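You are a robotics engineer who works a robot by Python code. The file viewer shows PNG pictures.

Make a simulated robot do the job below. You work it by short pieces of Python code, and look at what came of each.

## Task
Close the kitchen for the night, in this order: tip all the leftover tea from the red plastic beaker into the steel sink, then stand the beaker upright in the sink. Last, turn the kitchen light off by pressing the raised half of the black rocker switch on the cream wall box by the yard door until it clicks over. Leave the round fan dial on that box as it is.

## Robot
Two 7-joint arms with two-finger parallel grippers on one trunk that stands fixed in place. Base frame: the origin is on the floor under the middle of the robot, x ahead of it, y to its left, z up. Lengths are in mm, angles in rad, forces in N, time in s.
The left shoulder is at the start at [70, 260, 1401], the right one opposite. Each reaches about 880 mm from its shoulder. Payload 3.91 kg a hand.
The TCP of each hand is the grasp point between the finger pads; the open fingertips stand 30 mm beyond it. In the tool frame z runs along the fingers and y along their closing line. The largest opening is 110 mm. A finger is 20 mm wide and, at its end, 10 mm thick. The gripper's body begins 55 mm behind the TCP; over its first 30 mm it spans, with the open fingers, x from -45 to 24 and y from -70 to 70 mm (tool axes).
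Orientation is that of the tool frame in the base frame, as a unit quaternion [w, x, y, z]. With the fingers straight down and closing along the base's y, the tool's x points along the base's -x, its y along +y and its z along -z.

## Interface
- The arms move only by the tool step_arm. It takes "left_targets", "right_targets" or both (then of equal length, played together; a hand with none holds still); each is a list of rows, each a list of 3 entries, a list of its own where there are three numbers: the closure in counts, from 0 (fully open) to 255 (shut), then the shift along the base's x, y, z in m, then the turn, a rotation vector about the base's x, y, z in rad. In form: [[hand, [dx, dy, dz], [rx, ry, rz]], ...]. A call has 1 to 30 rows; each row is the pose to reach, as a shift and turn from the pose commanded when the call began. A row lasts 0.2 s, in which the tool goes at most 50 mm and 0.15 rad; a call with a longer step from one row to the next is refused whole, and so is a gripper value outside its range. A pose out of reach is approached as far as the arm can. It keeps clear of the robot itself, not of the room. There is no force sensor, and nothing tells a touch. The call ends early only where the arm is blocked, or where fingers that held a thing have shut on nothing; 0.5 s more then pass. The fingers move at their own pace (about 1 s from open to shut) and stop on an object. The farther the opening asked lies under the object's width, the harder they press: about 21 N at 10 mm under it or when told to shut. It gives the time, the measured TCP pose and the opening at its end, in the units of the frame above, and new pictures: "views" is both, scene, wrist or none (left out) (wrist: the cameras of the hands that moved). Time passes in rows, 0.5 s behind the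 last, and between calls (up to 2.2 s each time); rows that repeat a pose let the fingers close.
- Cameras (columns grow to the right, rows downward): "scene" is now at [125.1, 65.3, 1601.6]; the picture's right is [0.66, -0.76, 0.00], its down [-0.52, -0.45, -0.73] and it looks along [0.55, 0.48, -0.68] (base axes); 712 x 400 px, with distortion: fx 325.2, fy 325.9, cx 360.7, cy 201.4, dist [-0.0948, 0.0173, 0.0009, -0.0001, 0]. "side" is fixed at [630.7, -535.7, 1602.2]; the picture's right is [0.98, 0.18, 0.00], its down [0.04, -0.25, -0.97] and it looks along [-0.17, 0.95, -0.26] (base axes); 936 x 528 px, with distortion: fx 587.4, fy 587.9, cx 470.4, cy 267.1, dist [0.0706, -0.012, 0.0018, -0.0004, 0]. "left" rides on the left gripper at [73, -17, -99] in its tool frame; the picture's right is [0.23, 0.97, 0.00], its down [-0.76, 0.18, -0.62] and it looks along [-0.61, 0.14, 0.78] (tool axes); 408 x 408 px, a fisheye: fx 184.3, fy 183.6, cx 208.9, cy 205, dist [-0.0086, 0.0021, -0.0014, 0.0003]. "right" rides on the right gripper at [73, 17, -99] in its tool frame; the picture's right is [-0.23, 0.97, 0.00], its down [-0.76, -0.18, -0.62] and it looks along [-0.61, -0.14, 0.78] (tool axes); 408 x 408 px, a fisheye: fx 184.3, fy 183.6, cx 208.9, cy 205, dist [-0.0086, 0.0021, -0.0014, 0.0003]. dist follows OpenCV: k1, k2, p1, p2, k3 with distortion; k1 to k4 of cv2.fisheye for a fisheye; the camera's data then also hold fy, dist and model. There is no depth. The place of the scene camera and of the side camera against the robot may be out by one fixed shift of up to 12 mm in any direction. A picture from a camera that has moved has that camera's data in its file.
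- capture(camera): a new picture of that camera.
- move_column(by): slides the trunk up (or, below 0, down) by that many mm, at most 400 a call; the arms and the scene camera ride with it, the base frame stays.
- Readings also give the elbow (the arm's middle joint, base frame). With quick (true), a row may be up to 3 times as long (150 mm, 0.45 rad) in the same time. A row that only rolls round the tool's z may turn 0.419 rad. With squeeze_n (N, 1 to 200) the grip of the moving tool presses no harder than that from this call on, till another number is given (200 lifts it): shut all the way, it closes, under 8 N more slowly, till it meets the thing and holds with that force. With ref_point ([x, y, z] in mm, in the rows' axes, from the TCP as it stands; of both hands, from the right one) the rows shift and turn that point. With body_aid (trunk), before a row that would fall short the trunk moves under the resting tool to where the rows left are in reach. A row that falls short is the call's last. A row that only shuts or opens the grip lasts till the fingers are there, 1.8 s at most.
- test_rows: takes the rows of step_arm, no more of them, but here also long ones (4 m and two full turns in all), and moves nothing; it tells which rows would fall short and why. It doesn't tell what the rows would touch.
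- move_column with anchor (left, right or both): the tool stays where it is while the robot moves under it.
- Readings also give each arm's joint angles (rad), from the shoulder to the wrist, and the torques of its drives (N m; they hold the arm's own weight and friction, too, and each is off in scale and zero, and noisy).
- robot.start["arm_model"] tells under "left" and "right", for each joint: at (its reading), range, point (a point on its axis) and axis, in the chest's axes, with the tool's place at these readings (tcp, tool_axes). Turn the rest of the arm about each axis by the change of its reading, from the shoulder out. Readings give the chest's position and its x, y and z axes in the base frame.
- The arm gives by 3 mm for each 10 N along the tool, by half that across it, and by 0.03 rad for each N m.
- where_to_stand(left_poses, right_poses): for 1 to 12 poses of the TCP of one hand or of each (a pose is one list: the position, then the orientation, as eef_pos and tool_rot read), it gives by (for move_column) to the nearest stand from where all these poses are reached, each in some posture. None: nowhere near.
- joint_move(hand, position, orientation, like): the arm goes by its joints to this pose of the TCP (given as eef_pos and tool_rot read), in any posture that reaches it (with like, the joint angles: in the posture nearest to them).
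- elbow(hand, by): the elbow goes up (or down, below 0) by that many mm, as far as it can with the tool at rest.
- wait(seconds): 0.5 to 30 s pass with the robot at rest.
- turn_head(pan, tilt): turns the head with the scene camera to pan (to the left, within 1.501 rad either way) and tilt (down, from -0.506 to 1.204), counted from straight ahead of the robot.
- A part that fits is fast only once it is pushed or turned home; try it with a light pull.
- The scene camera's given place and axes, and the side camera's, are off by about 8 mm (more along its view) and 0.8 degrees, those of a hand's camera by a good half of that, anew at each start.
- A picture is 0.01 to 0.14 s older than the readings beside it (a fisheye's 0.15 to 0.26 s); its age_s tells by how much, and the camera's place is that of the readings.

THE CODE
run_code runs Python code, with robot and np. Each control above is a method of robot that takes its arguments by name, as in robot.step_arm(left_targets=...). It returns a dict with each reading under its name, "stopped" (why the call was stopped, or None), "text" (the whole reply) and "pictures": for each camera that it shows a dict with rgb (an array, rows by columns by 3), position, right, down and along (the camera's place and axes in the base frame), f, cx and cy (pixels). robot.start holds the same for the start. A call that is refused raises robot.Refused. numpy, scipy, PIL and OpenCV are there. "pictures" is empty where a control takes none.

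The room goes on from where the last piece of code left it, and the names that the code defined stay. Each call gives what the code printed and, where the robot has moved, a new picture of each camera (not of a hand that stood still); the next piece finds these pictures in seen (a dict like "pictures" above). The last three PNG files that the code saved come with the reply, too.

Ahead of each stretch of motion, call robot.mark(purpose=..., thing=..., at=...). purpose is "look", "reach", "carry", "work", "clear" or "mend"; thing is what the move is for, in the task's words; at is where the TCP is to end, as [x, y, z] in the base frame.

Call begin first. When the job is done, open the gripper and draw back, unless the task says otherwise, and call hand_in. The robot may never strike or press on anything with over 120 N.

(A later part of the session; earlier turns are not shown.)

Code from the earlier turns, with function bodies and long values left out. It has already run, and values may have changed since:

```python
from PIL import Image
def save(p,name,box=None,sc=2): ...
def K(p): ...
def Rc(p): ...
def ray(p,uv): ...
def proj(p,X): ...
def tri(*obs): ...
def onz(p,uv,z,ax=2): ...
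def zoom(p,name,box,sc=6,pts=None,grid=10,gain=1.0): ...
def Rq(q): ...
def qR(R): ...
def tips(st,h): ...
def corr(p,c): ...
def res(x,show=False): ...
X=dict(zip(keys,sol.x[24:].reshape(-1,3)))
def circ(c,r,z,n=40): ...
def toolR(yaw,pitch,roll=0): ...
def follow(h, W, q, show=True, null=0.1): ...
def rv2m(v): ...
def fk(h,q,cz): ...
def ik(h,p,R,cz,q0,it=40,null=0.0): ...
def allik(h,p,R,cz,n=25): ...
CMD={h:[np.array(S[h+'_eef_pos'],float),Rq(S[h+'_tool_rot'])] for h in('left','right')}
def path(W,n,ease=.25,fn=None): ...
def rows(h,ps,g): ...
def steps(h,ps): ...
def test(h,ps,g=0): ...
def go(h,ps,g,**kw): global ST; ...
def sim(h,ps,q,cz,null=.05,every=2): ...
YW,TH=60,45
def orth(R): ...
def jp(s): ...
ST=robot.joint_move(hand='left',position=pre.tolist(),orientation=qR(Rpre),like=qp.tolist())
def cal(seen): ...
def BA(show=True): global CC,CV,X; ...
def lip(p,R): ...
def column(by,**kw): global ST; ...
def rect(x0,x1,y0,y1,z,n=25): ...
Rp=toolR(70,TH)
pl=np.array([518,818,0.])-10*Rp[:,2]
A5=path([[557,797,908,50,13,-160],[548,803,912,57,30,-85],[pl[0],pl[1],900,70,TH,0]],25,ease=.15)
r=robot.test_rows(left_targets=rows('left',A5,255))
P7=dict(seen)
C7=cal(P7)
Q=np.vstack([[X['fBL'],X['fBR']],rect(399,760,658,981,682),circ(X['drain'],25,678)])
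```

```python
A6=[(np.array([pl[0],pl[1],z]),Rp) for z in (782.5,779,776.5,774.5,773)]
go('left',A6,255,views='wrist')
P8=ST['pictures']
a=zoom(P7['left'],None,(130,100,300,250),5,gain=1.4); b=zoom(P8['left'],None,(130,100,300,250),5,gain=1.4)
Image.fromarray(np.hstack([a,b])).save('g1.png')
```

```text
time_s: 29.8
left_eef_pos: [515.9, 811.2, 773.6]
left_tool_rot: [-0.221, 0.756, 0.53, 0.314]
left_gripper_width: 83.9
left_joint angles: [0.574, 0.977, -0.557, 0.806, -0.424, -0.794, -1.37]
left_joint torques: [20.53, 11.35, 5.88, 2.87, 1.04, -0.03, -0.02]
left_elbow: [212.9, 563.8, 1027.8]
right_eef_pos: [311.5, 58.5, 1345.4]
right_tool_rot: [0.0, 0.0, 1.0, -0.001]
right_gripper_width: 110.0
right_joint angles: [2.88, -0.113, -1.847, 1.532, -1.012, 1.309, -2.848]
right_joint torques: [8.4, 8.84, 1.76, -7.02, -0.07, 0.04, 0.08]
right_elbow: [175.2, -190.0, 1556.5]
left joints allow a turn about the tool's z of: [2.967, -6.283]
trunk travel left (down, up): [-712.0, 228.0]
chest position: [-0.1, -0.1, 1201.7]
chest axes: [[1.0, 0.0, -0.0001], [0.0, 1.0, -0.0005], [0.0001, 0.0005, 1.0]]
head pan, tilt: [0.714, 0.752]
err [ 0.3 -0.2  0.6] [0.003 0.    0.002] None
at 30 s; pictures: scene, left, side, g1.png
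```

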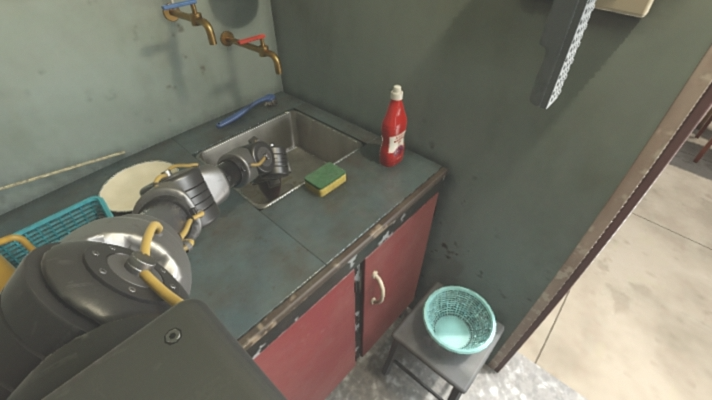

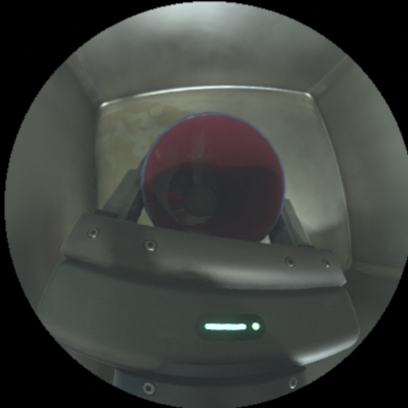

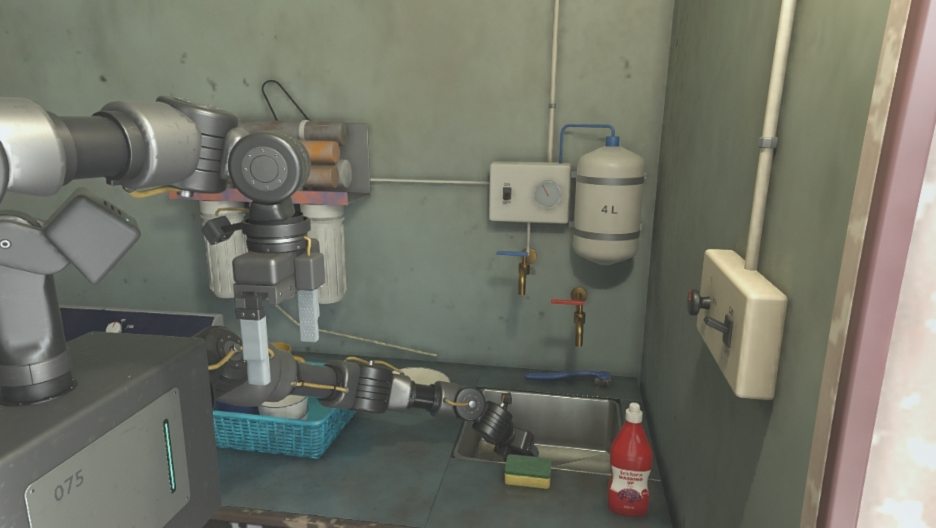

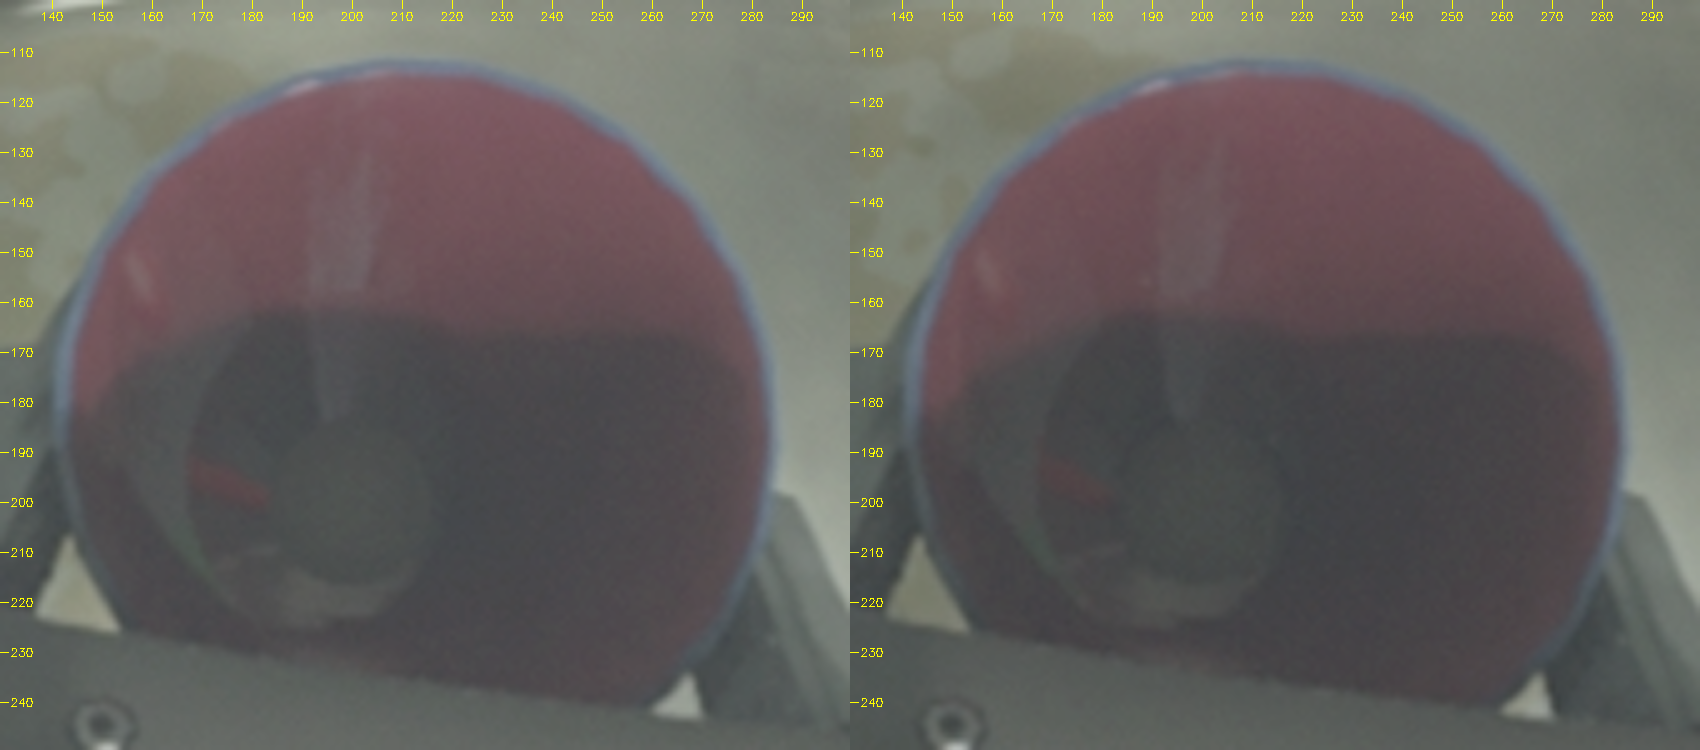

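```python
go('left',[(np.array([pl[0],pl[1],z]),Rp) for z in (771,769.5)],255,views='wrist')
P9=ST['pictures']
a=zoom(P7['left'],None,(130,100,300,250),5,gain=1.4); b=zoom(P9['left'],None,(130,100,300,250),5,gain=1.4)
Image.fromarray(np.hstack([a,b])).save('g2.png')
```

```text
time_s: 30.7
left_eef_pos: [515.1, 809.2, 771.0]
left_tool_rot: [-0.221, 0.757, 0.529, 0.314]
left_gripper_width: 83.9
left_joint angles: [0.569, 0.976, -0.559, 0.803, -0.417, -0.791, -1.37]
left_joint torques: [18.96, 10.46, 5.21, 2.56, 0.68, -0.09, 0.02]
left_elbow: [211.7, 567.5, 1023.1]
right_eef_pos: [310.8, 57.3, 1346.7]
right_tool_rot: [0.0, 0.0, 1.0, -0.001]
right_gripper_width: 110.0
right_joint angles: [2.88, -0.113, -1.847, 1.532, -1.012, 1.309, -2.848]
right_joint torques: [7.91, 9.53, 1.78, -6.91, -0.08, 0.02, 0.06]
right_elbow: [175.2, -190.0, 1556.5]
left joints allow a turn about the tool's z of: [2.967, -6.283]
trunk travel left (down, up): [-712.0, 228.0]
chest position: [-0.4, -0.8, 1201.8]
chest axes: [[1.0, -0.0001, 0.0001], [0.0001, 1.0, 0.0002], [-0.0001, -0.0002, 1.0]]
head pan, tilt: [0.714, 0.752]
err [-0.5 -2.2  1.5] [ 0.003  0.001 -0.001] None
at 31 s; pictures: scene, side, g2.png
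```

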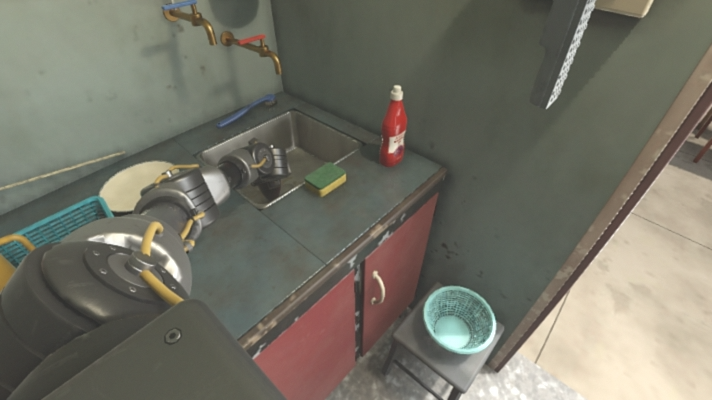

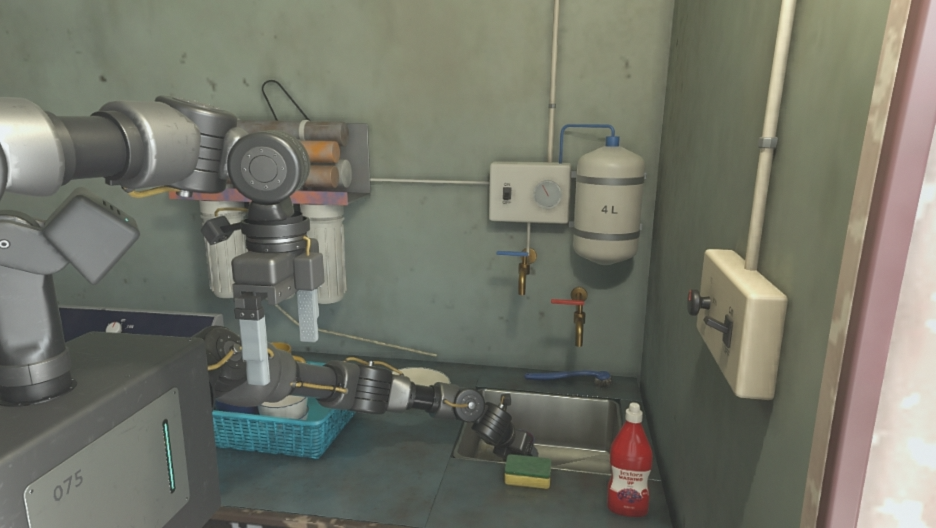

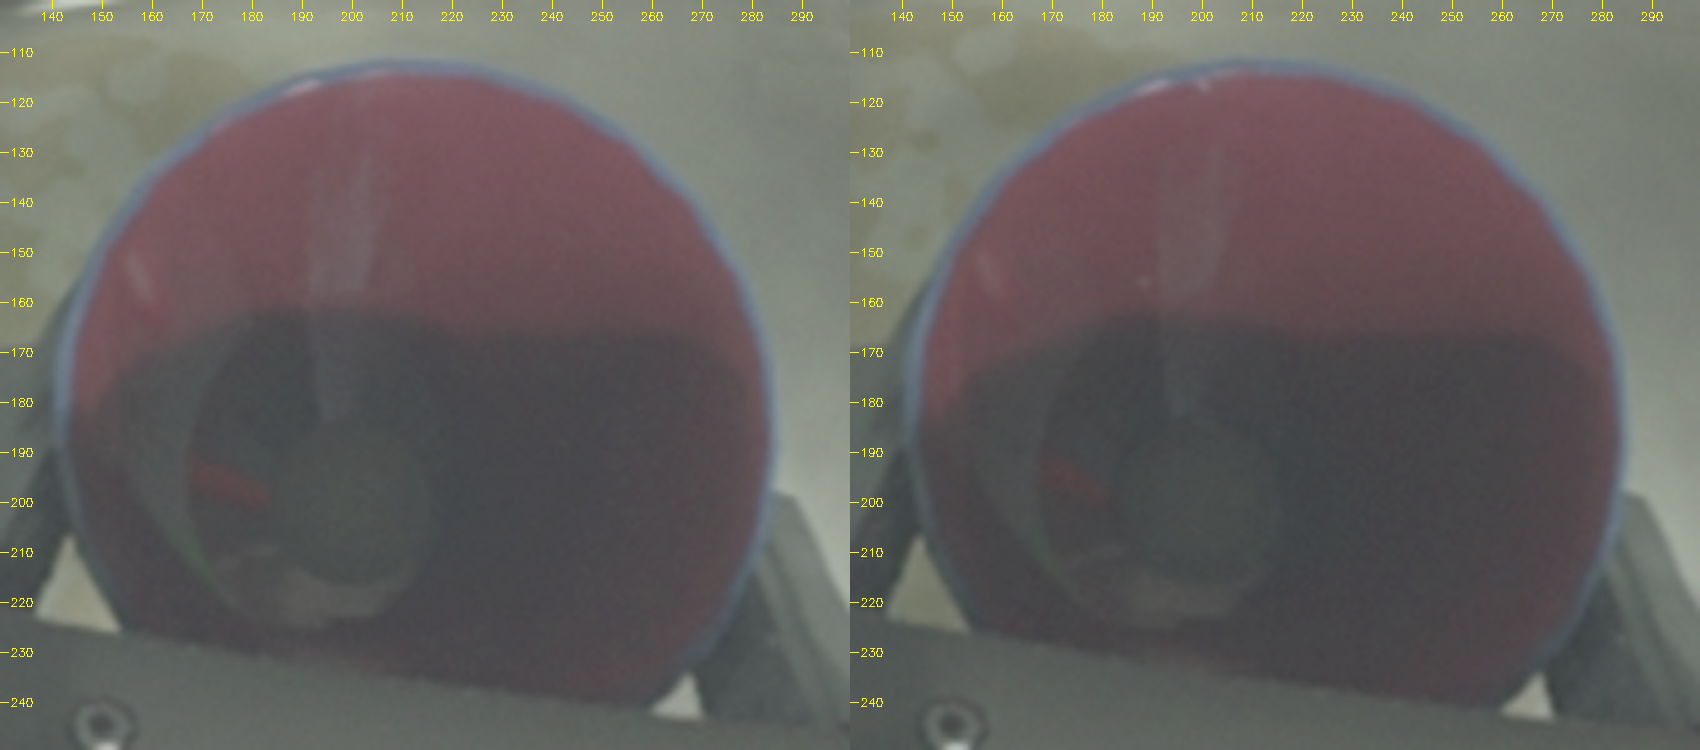

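```python
robot.mark(purpose='clear',thing='red plastic beaker',at=[516,811,969])
go('left',[tuple(CMD['left'])],0)
```

```text
time_s: 31.6
left_eef_pos: [514.2, 810.5, 770.1]
left_tool_rot: [-0.221, 0.756, 0.53, 0.313]
left_gripper_width: 109.7
left_joint angles: [0.572, 0.972, -0.56, 0.798, -0.417, -0.791, -1.372]
left_joint torques: [19.07, 11.91, 6.02, 3.55, 1.03, -0.09, 0.05]
left_elbow: [213.5, 562.7, 1025.0]
right_eef_pos: [311.0, 57.8, 1346.7]
right_tool_rot: [0.0, 0.0, 1.0, -0.001]
right_gripper_width: 110.0
right_joint angles: [2.88, -0.113, -1.847, 1.532, -1.012, 1.309, -2.848]
right_joint torques: [8.58, 8.8, 1.71, -6.95, -0.08, 0.01, 0.06]
right_elbow: [175.2, -190.0, 1556.5]
left joints allow a turn about the tool's z of: [2.967, -6.283]
trunk travel left (down, up): [-712.0, 228.0]
chest position: [-0.3, -0.4, 1201.7]
chest axes: [[1.0, 0.0, 0.0], [0.0, 1.0, -0.0002], [0.0, 0.0002, 1.0]]
head pan, tilt: [0.714, 0.752]
err [-1.4 -0.9  0.6] [0.002 0.002 0.002] None
at 32 s; pictures: scene, left, side
```

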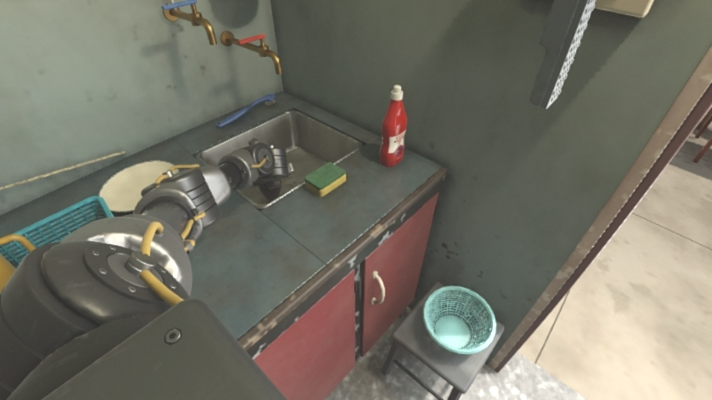

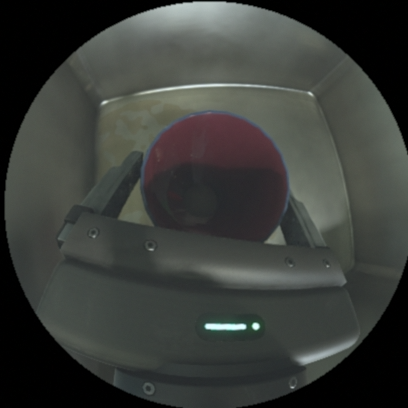

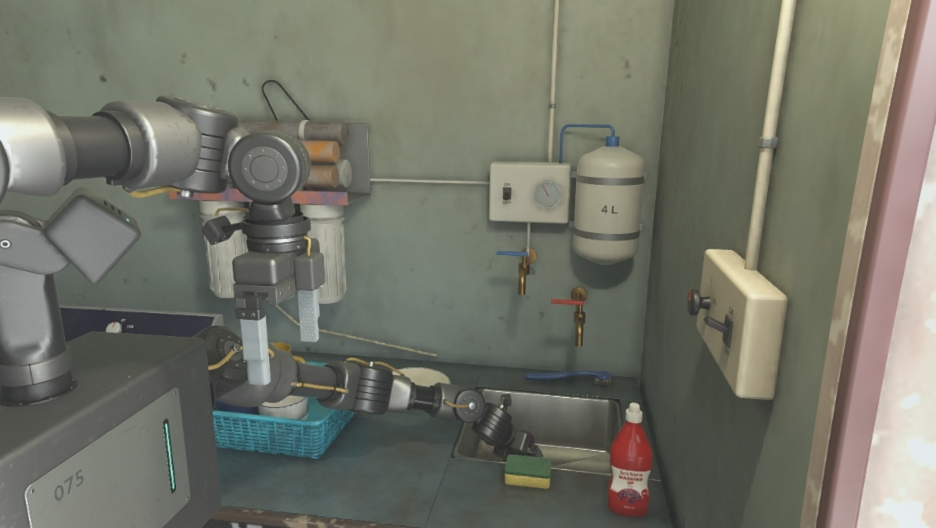

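```python
column(199)
pR=CMD['right'][0].copy(); qRt=np.array(ST['right_joint angles'])
for yw,pt in[(10,20),(15,25),(0,20)]:
    Rs=toolR(yw,pt,180); tip=np.array([755,158.7,1390]); ps=tip-30*Rs[:,2]
    B1=path([[*pR,0,90,180],[520,100,1470,yw/2,55,180],[*ps,yw,pt,180]],18)
    test('right',B1+[(ps+[40,0,0],Rs),(ps+[40,0,-40],Rs)],255); sim('right',B1,qRt,1401,every=3)
```

```text
time_s: 34.6
left_eef_pos: [514.7, 810.9, 968.0]
left_tool_rot: [-0.221, 0.756, 0.53, 0.313]
left_gripper_width: 109.7
left_joint angles: [0.571, 0.974, -0.559, 0.799, -0.415, -0.791, -1.372]
left_joint torques: [19.06, 11.76, 5.98, 3.45, 0.95, -0.1, 0.02]
left_elbow: [214.4, 562.9, 1225.1]
right_eef_pos: [311.6, 58.9, 1545.8]
right_tool_rot: [0.0, 0.0, 1.0, -0.001]
right_gripper_width: 110.0
right_joint angles: [2.88, -0.112, -1.847, 1.536, -1.007, 1.307, -2.845]
right_joint torques: [8.72, 8.67, 1.53, -7.2, 0.02, 0.14, 0.01]
right_elbow: [174.2, -189.8, 1755.8]
trunk travel left (down, up): [-911.0, 29.0]
chest position: [0.2, 0.4, 1401.0]
chest axes: [[1.0, 0.0, -0.0001], [0.0, 1.0, -0.0006], [0.0001, 0.0006, 1.0]]
head pan, tilt: [0.714, 0.752]
left err [-0.9 -0.5 -0.5]
right err [0.4 0.9 0.3]
(np.float64(40.0), 0.086) right hand would fall short: row 9, 10, 11, 12, 13, 14, 15, 16, 17, 18, 19, 20 (row 9: the arm would meet the robot's body; short by 5.0 mm and 0.017 rad; another posture of the arm reaches the last pose; with body_aid the robot looks for a place from which the rows are in reach)
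0 [ 317.   59. 1543.] [ 2.88 -0.11 -1.86  1.54 -0.98  1.29 -2.84] 0.000 [ 175. -188. 1759.]
3 [ 375.   70. 1522.] [ 2.86 -0.17 -1.96  1.53 -0.9   1.1  -2.86] 0.000 [ 182. -169. 1752.]
6 [ 462.   87. 1491.] [ 2.79 -0.25 -2.07  1.51 -0.84  0.78 -2.89] 0.000 [ 209. -142. 1734.]
9 [ 549.  107. 1460.] [ 2.67 -0.33 -2.18  1.46 -0.79  0.44 -2.93] 0.000 [ 246. -114. 1704.]
12 [ 636.  128. 1430.] [ 2.47 -0.4  -2.27  1.32 -0.79  0.09 -3.  ] 0.003 [ 296.  -91. 1654.]
13 [ 664.  136. 1421.] [ 2.41 -0.4  -2.31  1.31 -0.75 -0.05 -3.  ] 0.038 [ 312.  -92. 1640.]
14 [ 690.  143. 1412.] [ 2.36 -0.4  -2.35  1.29 -0.71 -0.16 -3.  ] 0.073 [ 325.  -92. 1627.]
15 [ 709.  148. 1406.] [ 2.32 -0.4  -2.38  1.28 -0.67 -0.24 -3.  ] 0.103 [ 334.  -93. 1616.]
16 [ 721.  152. 1402.] [ 2.29 -0.4  -2.4   1.27 -0.65 -0.29 -3.  ] 0.124 [ 340.  -93. 1609.]
17 [ 727.  154. 1400.] [ 2.28 -0.4  -2.41  1.26 -0.63 -0.31 -3.  ] 0.134 [ 343.  -94. 1605.]
(np.float64(40.0), 0.085) right hand would fall short: row 10, 11, 12, 13, 14, 15, 16, 17, 18, 19, 20 (row 10: the arm would meet the robot's body; short by 11.0 mm and 0.035 rad; another posture of the arm reaches the last pose; with body_aid the robot looks for a place from which the rows are in reach)
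0 [ 317.   59. 1543.] [ 2.88 -0.11 -1.86  1.54 -0.98  1.29 -2.83] 0.000 [ 175. -188. 1759.]
3 [ 371.   69. 1523.] [ 2.87 -0.16 -1.96  1.54 -0.9   1.1  -2.86] 0.000 [ 181. -172. 1753.]
6 [ 456.   86. 1492.] [ 2.79 -0.23 -2.06  1.53 -0.83  0.78 -2.91] 0.000 [ 207. -147. 1737.]
9 [ 543.  105. 1462.] [ 2.67 -0.3  -2.17  1.48 -0.77  0.45 -2.96] 0.000 [ 246. -124. 1708.]
12 [ 632.  126. 1433.] [ 2.52 -0.39 -2.34  1.35 -0.64  0.17 -3.  ] 0.000 [ 286.  -95. 1665.]
13 [ 662.  134. 1423.] [ 2.46 -0.4  -2.4   1.33 -0.58  0.06 -3.  ] 0.031 [ 301.  -93. 1652.]
14 [ 689.  141. 1415.] [ 2.41 -0.4  -2.45  1.31 -0.53 -0.04 -3.  ] 0.068 [ 315.  -94. 1639.]
15 [ 709.  146. 1409.] [ 2.37 -0.4  -2.49  1.29 -0.48 -0.1  -3.  ] 0.099 [ 325.  -95. 1629.]
16 [ 722.  150. 1405.] [ 2.35 -0.4  -2.51  1.27 -0.45 -0.14 -3.  ] 0.120 [ 331.  -96. 1622.]
17 [ 729.  152. 1403.] [ 2.33 -0.4  -2.53  1.26 -0.44 -0.16 -3.  ] 0.131 [ 334.  -96. 1618.]
(np.float64(40.0), 0.085) right hand would fall short: row 9, 10, 11, 12, 13, 14, 15, 16, 17, 18, 19, 20 (row 9: the arm would meet the robot's body; short by 30.0 mm and 0.087 rad; another posture of the arm reaches the last pose; with body_aid the robot looks for a place from which the rows are in reach)
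0 [ 317.   59. 1543.] [ 2.88 -0.11 -1.86  1.54 -0.98  1.29 -2.83] 0.000 [ 175. -188. 1759.]
3 [ 375.   69. 1522.] [ 2.86 -0.17 -1.96  1.53 -0.91  1.1  -2.84] 0.000 [ 182. -168. 1752.]
6 [ 462.   87. 1490.] [ 2.79 -0.27 -2.08  1.49 -0.86  0.8  -2.86] 0.000 [ 207. -135. 1732.]
9 [ 549.  107. 1460.] [ 2.67 -0.38 -2.2   1.4  -0.84  0.49 -2.86] 0.000 [ 241.  -97. 1698.]
11 [ 607.  122. 1440.] [ 2.46 -0.4  -2.12  1.26 -1.04  0.18 -3.  ] 0.009 [ 295.  -88. 1654.]
12 [ 636.  131. 1430.] [ 2.4  -0.4  -2.13  1.25 -1.02  0.04 -3.  ] 0.043 [ 311.  -88. 1639.]
13 [ 664.  139. 1421.] [ 2.33 -0.4  -2.16  1.23 -1.   -0.1  -3.  ] 0.081 [ 326.  -89. 1623.]
14 [ 690.  147. 1412.] [ 2.28 -0.4  -2.19  1.22 -0.96 -0.22 -3.  ] 0.119 [ 338.  -89. 1608.]
15 [ 708.  153. 1406.] [ 2.24 -0.4  -2.22  1.2  -0.93 -0.3  -3.  ] 0.151 [ 347.  -90. 1597.]
16 [ 721.  157. 1402.] [ 2.22 -0.4  -2.24  1.19 -0.91 -0.35 -3.  ] 0.173 [ 352.  -90. 1590.]
17 [ 727.  159. 1400.] [ 2.21 -0.4  -2.25  1.19 -0.9  -0.37 -3.  ] 0.185 [ 354.  -90. 1587.]
at 35 s; pictures: scene, right, left, side
```

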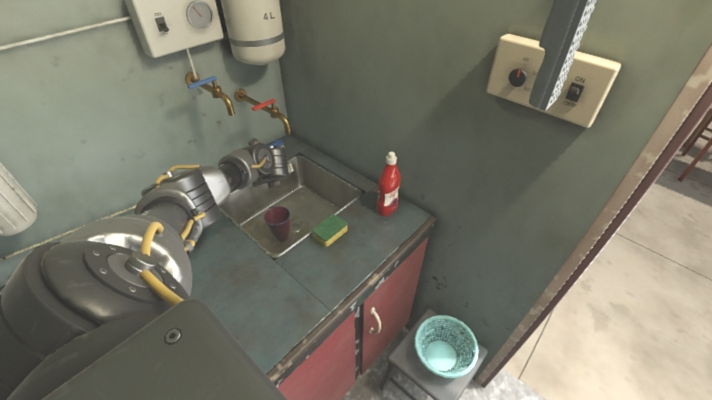

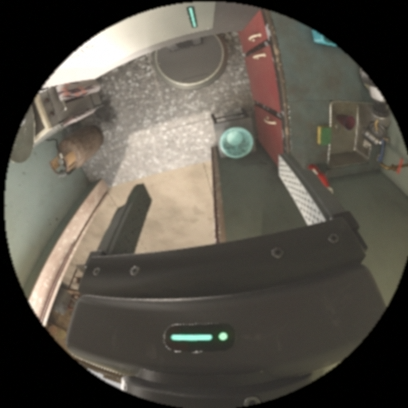

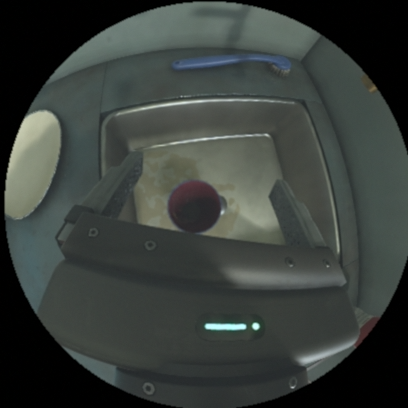

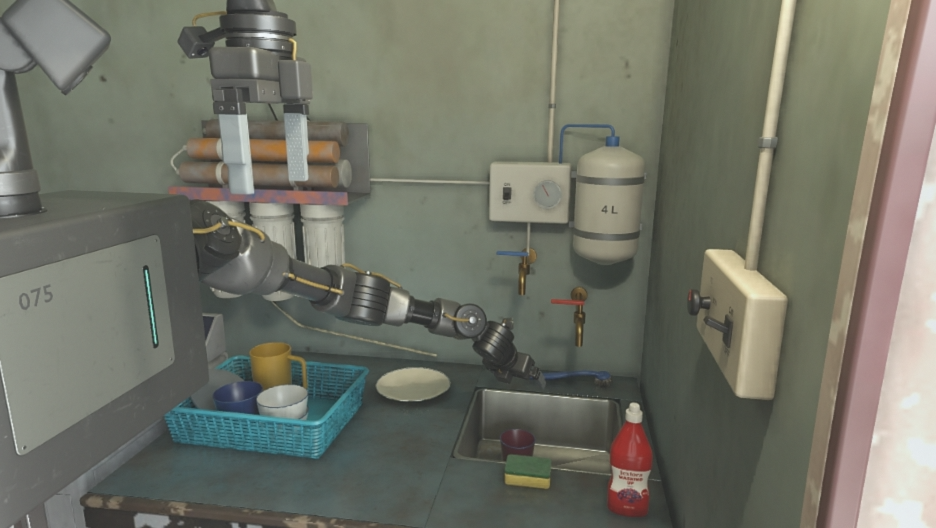

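```python
P10=dict(seen); S10=ST
p0=CMD['left'][0].copy(); q0=np.array(ST['left_joint angles'])
Rs=toolR(0,22,0); tip=np.array([735,158.7,1388]); ps=tip-30*Rs[:,2]
B1=path([[*p0,70,45,0],[535,640,1130,50,38,0],[605,370,1320,20,28,0],[*ps,0,22,0]],23,ease=.2)
print(steps('left',B1))
test('left',B1+[(ps+[60,0,0],Rs),(ps+[60,0,-40],Rs),(ps+[-80,0,-20],Rs)],255); sim('left',B1+[(ps+[60,0,0],Rs),(ps+[60,0,-40],Rs)],q0,1401,every=2)
zoom(P10['left'],'h1.png',(100,90,340,260),6,gain=1.4)
```

```text
(np.float64(43.4), 0.069)
(np.float64(141.4), 0.069) every row is in reach
0 [516. 805. 975.] [ 0.55  0.99 -0.55  0.85 -0.43 -0.8  -1.35] 0.000 [ 209.  567. 1226.]
2 [ 518.  773. 1008.] [ 0.46  1.07 -0.49  1.12 -0.53 -0.91 -1.24] 0.000 [ 182.  584. 1238.]
4 [ 524.  716. 1063.] [ 0.39  1.13 -0.4   1.44 -0.73 -1.04 -1.09] 0.000 [ 161.  598. 1254.]
6 [ 533.  653. 1119.] [ 0.41  1.12 -0.28  1.68 -1.04 -1.15 -0.94] 0.000 [ 166.  597. 1254.]
8 [ 544.  588. 1172.] [ 0.74  1.14 -0.56  1.86 -1.47 -1.14 -0.51] 0.000 [ 207.  596. 1291.]
10 [ 559.  522. 1224.] [ 1.64  1.14 -1.66  2.02 -1.47 -0.97 -0.09] 0.000 [ 256.  591. 1412.]
12 [ 578.  455. 1271.] [ 1.98  0.96 -2.    2.12 -1.45 -0.88  0.09] 0.000 [ 295.  554. 1485.]
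14 [ 600.  384. 1313.] [ 2.07  0.81 -2.01  2.14 -1.45 -0.82  0.13] 0.000 [ 324.  513. 1524.]
16 [ 628.  311. 1347.] [ 2.1   0.66 -1.97  2.08 -1.38 -0.79  0.07] 0.000 [ 348.  471. 1550.]
18 [ 664.  238. 1375.] [ 2.09  0.54 -1.92  1.95 -1.25 -0.76 -0.09] 0.000 [ 370.  430. 1561.]
20 [ 694.  182. 1393.] [ 2.06  0.45 -1.87  1.81 -1.13 -0.74 -0.26] 0.000 [ 385.  399. 1560.]
22 [ 707.  159. 1399.] [ 2.05  0.41 -1.85  1.74 -1.07 -0.73 -0.34] 0.000 [ 392.  385. 1558.]
24 [ 767.  159. 1359.] [ 1.92  0.38 -1.88  1.51 -0.83 -0.72 -0.6 ] 0.000 [ 414.  374. 1515.]
at 35 s; pictures: scene, side, h1.png
```

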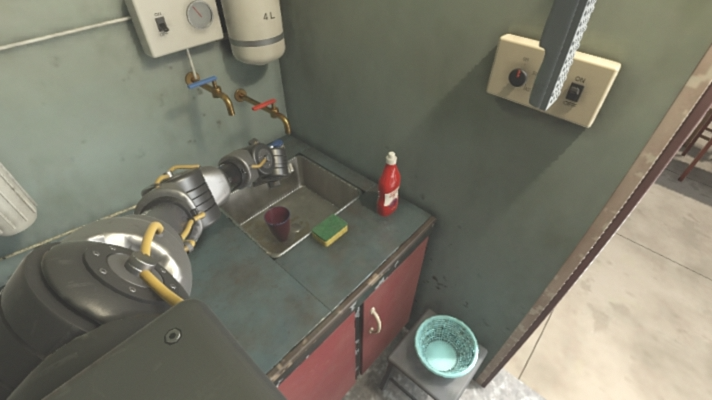

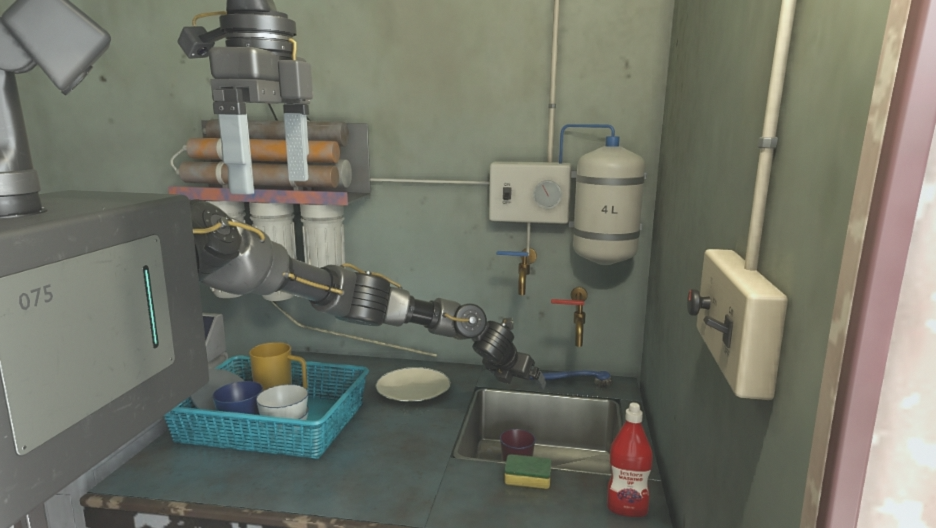

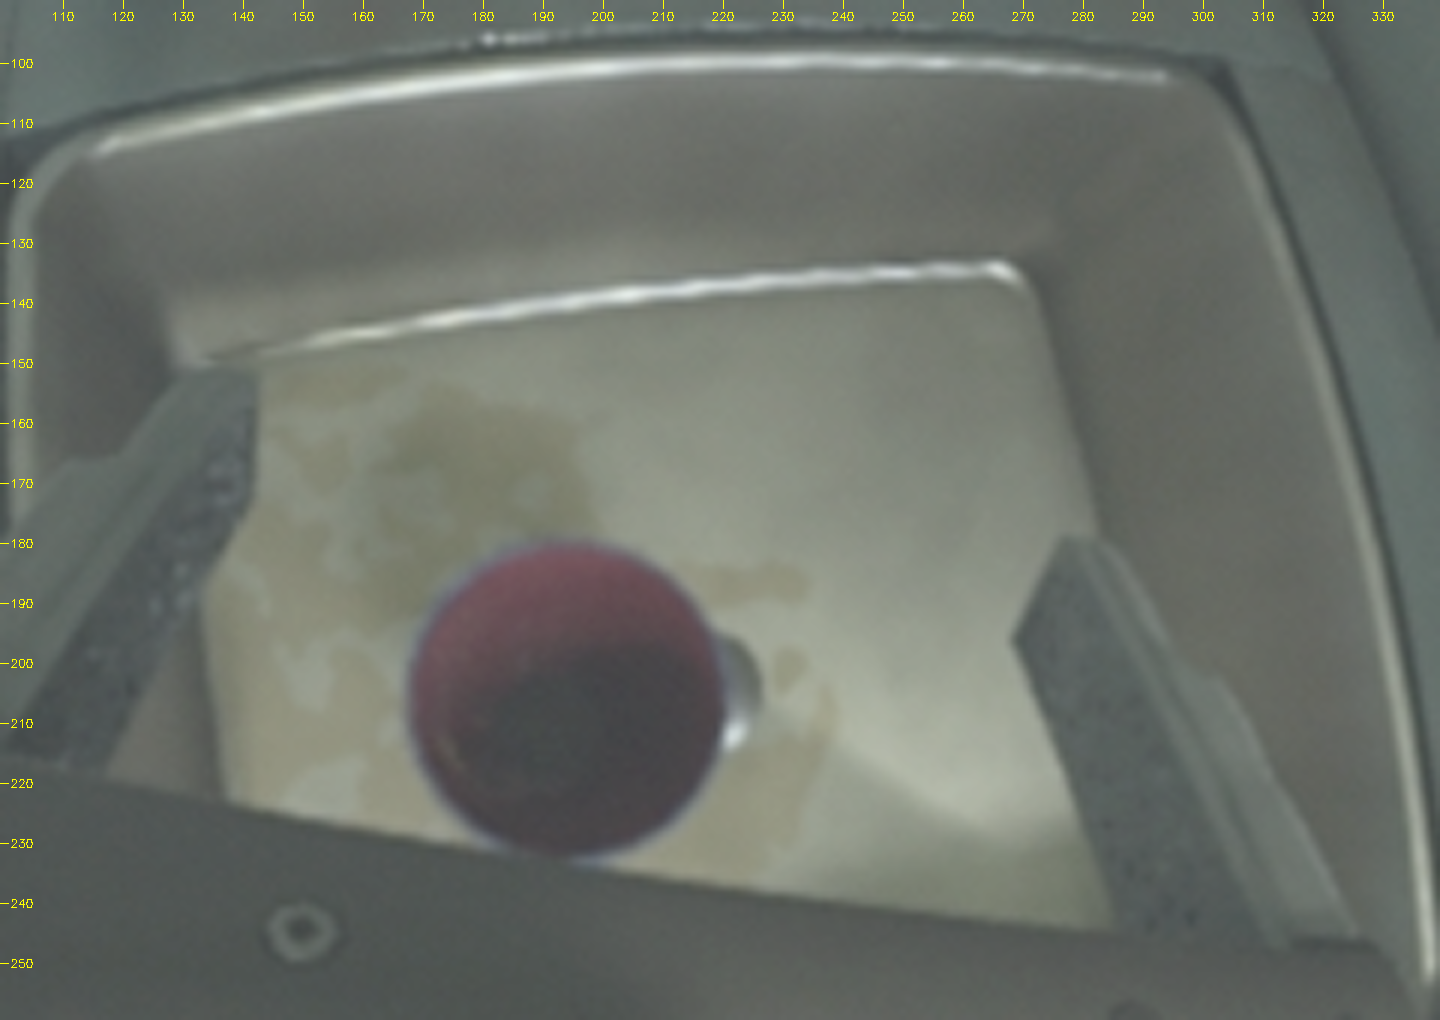

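```python
Rs=toolR(-4,12,0); tip=np.array([740,161,1385]); ps=tip-30*Rs[:,2]
B1=path([[*p0,70,45,0],[555,645,1135,40,22,0],[635,385,1310,13,12,0],[*ps,-4,12,0]],23,ease=.2)
print(steps('left',B1))
test('left',B1+[(ps+[55,-3,0],Rs),(ps+[55,-3,-35],Rs),(ps+[-80,0,-20],Rs)],255); sim('left',B1+[(ps+[55,0,0],Rs),(ps+[55,0,-35],Rs)],q0,1401,every=2,null=.01)
```

```text
(np.float64(46.3), 0.105)
(np.float64(135.9), 0.105) every row is in reach
0 [516. 807. 974.] [ 0.55  0.99 -0.56  0.84 -0.41 -0.79 -1.36] 0.000 [ 209.  566. 1226.]
2 [ 521.  785. 1001.] [ 0.46  1.07 -0.58  1.09 -0.37 -0.86 -1.31] 0.000 [ 180.  584. 1236.]
4 [ 531.  741. 1048.] [ 0.37  1.19 -0.65  1.4  -0.24 -0.94 -1.31] 0.000 [ 151.  604. 1262.]
6 [ 544.  687. 1099.] [ 0.37  1.27 -0.73  1.64 -0.03 -1.01 -1.42] 0.000 [ 138.  616. 1288.]
8 [ 560.  627. 1150.] [ 0.41  1.31 -0.78  1.83  0.11 -1.05 -1.58] 0.000 [ 138.  620. 1302.]
10 [ 579.  560. 1202.] [ 0.5   1.28 -0.78  1.97  0.15 -1.1  -1.74] 0.000 [ 151.  616. 1299.]
12 [ 601.  490. 1251.] [ 0.62  1.19 -0.76  2.07  0.06 -1.16 -1.81] 0.000 [ 181.  603. 1283.]
14 [ 625.  415. 1295.] [ 0.75  1.03 -0.67  2.11 -0.28 -1.22 -1.71] 0.000 [ 231.  575. 1263.]
16 [ 651.  336. 1332.] [ 0.87  0.76 -0.49  2.08 -0.83 -1.27 -1.5 ] 0.000 [ 305.  510. 1239.]
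18 [ 679.  254. 1364.] [ 1.    0.54 -0.49  1.98 -1.   -1.29 -1.49] 0.000 [ 364.  443. 1246.]
20 [ 701.  190. 1384.] [ 1.11  0.45 -0.61  1.88 -0.9  -1.27 -1.55] 0.000 [ 393.  408. 1269.]
22 [ 711.  163. 1391.] [ 1.16  0.41 -0.67  1.82 -0.84 -1.25 -1.58] 0.000 [ 404.  395. 1281.]
24 [ 766.  163. 1356.] [ 1.29  0.5  -1.06  1.63 -0.41 -1.05 -1.66] 0.000 [ 406.  417. 1320.]
at 35 s; pictures: scene, side
```

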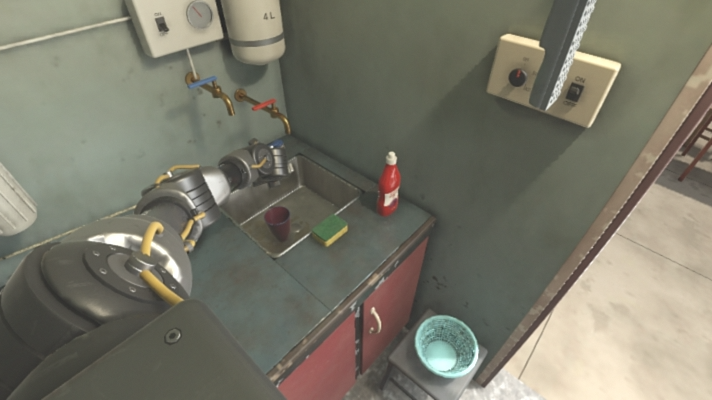

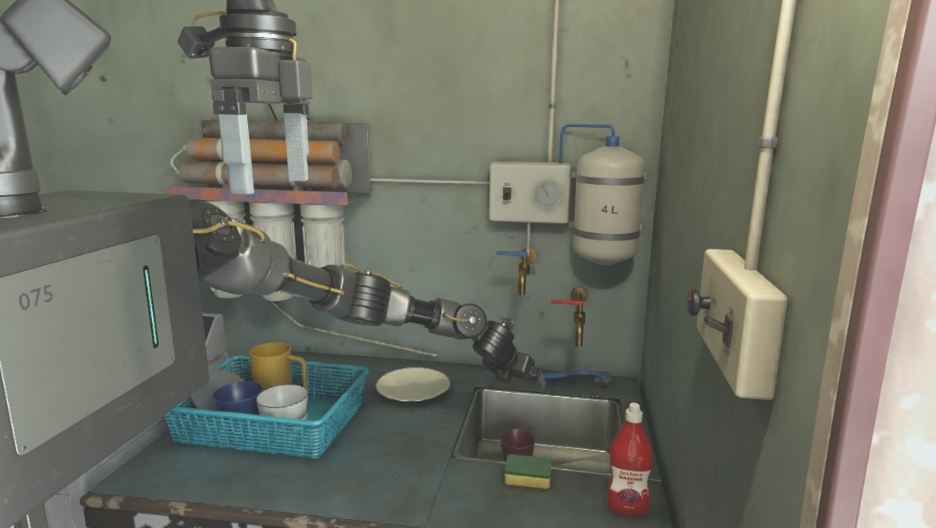

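```python
robot.mark(purpose='reach',thing='black rocker switch on the cream wall box',at=ps.round(1).tolist())
go('left',B1,[0,0,0,40,80,120,160,200,255]+[255]*14)
```

```text
time_s: 39.8
left_eef_pos: [710.2, 162.5, 1391.3]
left_tool_rot: [0.021, 0.777, -0.025, 0.628]
left_gripper_width: 0.0
left_joint angles: [1.141, 0.394, -0.634, 1.829, -0.845, -1.269, -1.609]
left_joint torques: [32.04, 0.77, 7.11, 3.33, 1.03, 0.16, -0.1]
left_elbow: [406.8, 389.6, 1273.4]
right_eef_pos: [310.8, 57.8, 1546.0]
right_tool_rot: [0.0, 0.0, 1.0, -0.001]
right_gripper_width: 110.0
right_joint angles: [2.882, -0.112, -1.85, 1.532, -1.007, 1.311, -2.847]
right_joint torques: [8.29, 9.0, 1.81, -6.99, -0.07, 0.0, 0.06]
right_elbow: [175.3, -189.0, 1760.5]
left joints allow a turn about the tool's z of: [2.793, -4.189]
trunk travel left (down, up): [-911.0, 29.0]
chest position: [0.6, -0.3, 1399.0]
chest axes: [[1.0, 0.0, -0.0002], [0.0, 1.0, 0.0], [0.0002, 0.0, 1.0]]
head pan, tilt: [0.714, 0.752]
err [-0.5 -0.5  0.1] [-0.001  0.002  0.004] None
at 40 s; pictures: scene, left, side
```

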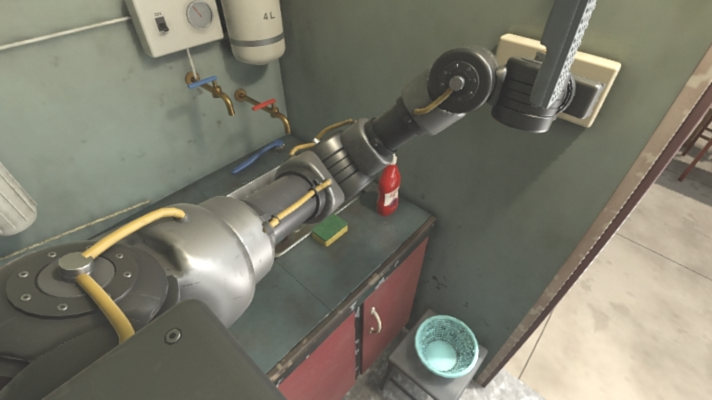

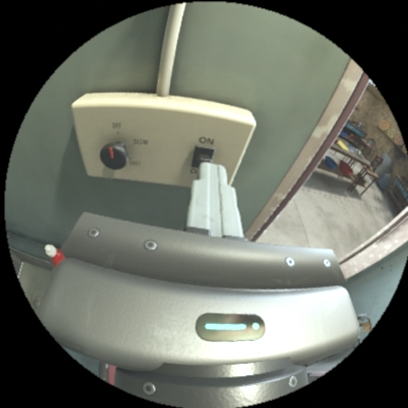

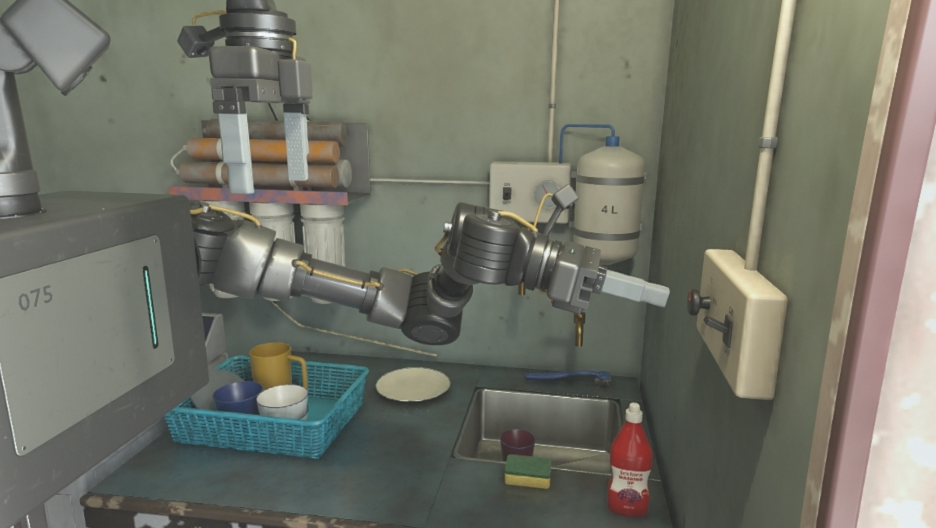

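```python
P11=dict(seen); S11=ST; C11=cal(P11)
Q=np.vstack([tips(ST,'left'),[X[k] for k in('lever','dial','plateBR','plateTL','boxBR','boxBL','boxTL','boxTR')]])
zoom(C11['left'],'i1.png',(65,85,265,205),8,pts=Q,gain=1.3)
zoom(C11['side'],'i2.png',(630,270,750,365),13,pts=Q,gain=1.4)
zoom(C11['left'],'i3.png',(180,130,235,185),18,pts=Q,gain=1.8,grid=5)
```

```text
at 40 s; pictures: i1.png, i2.png, i3.png
```

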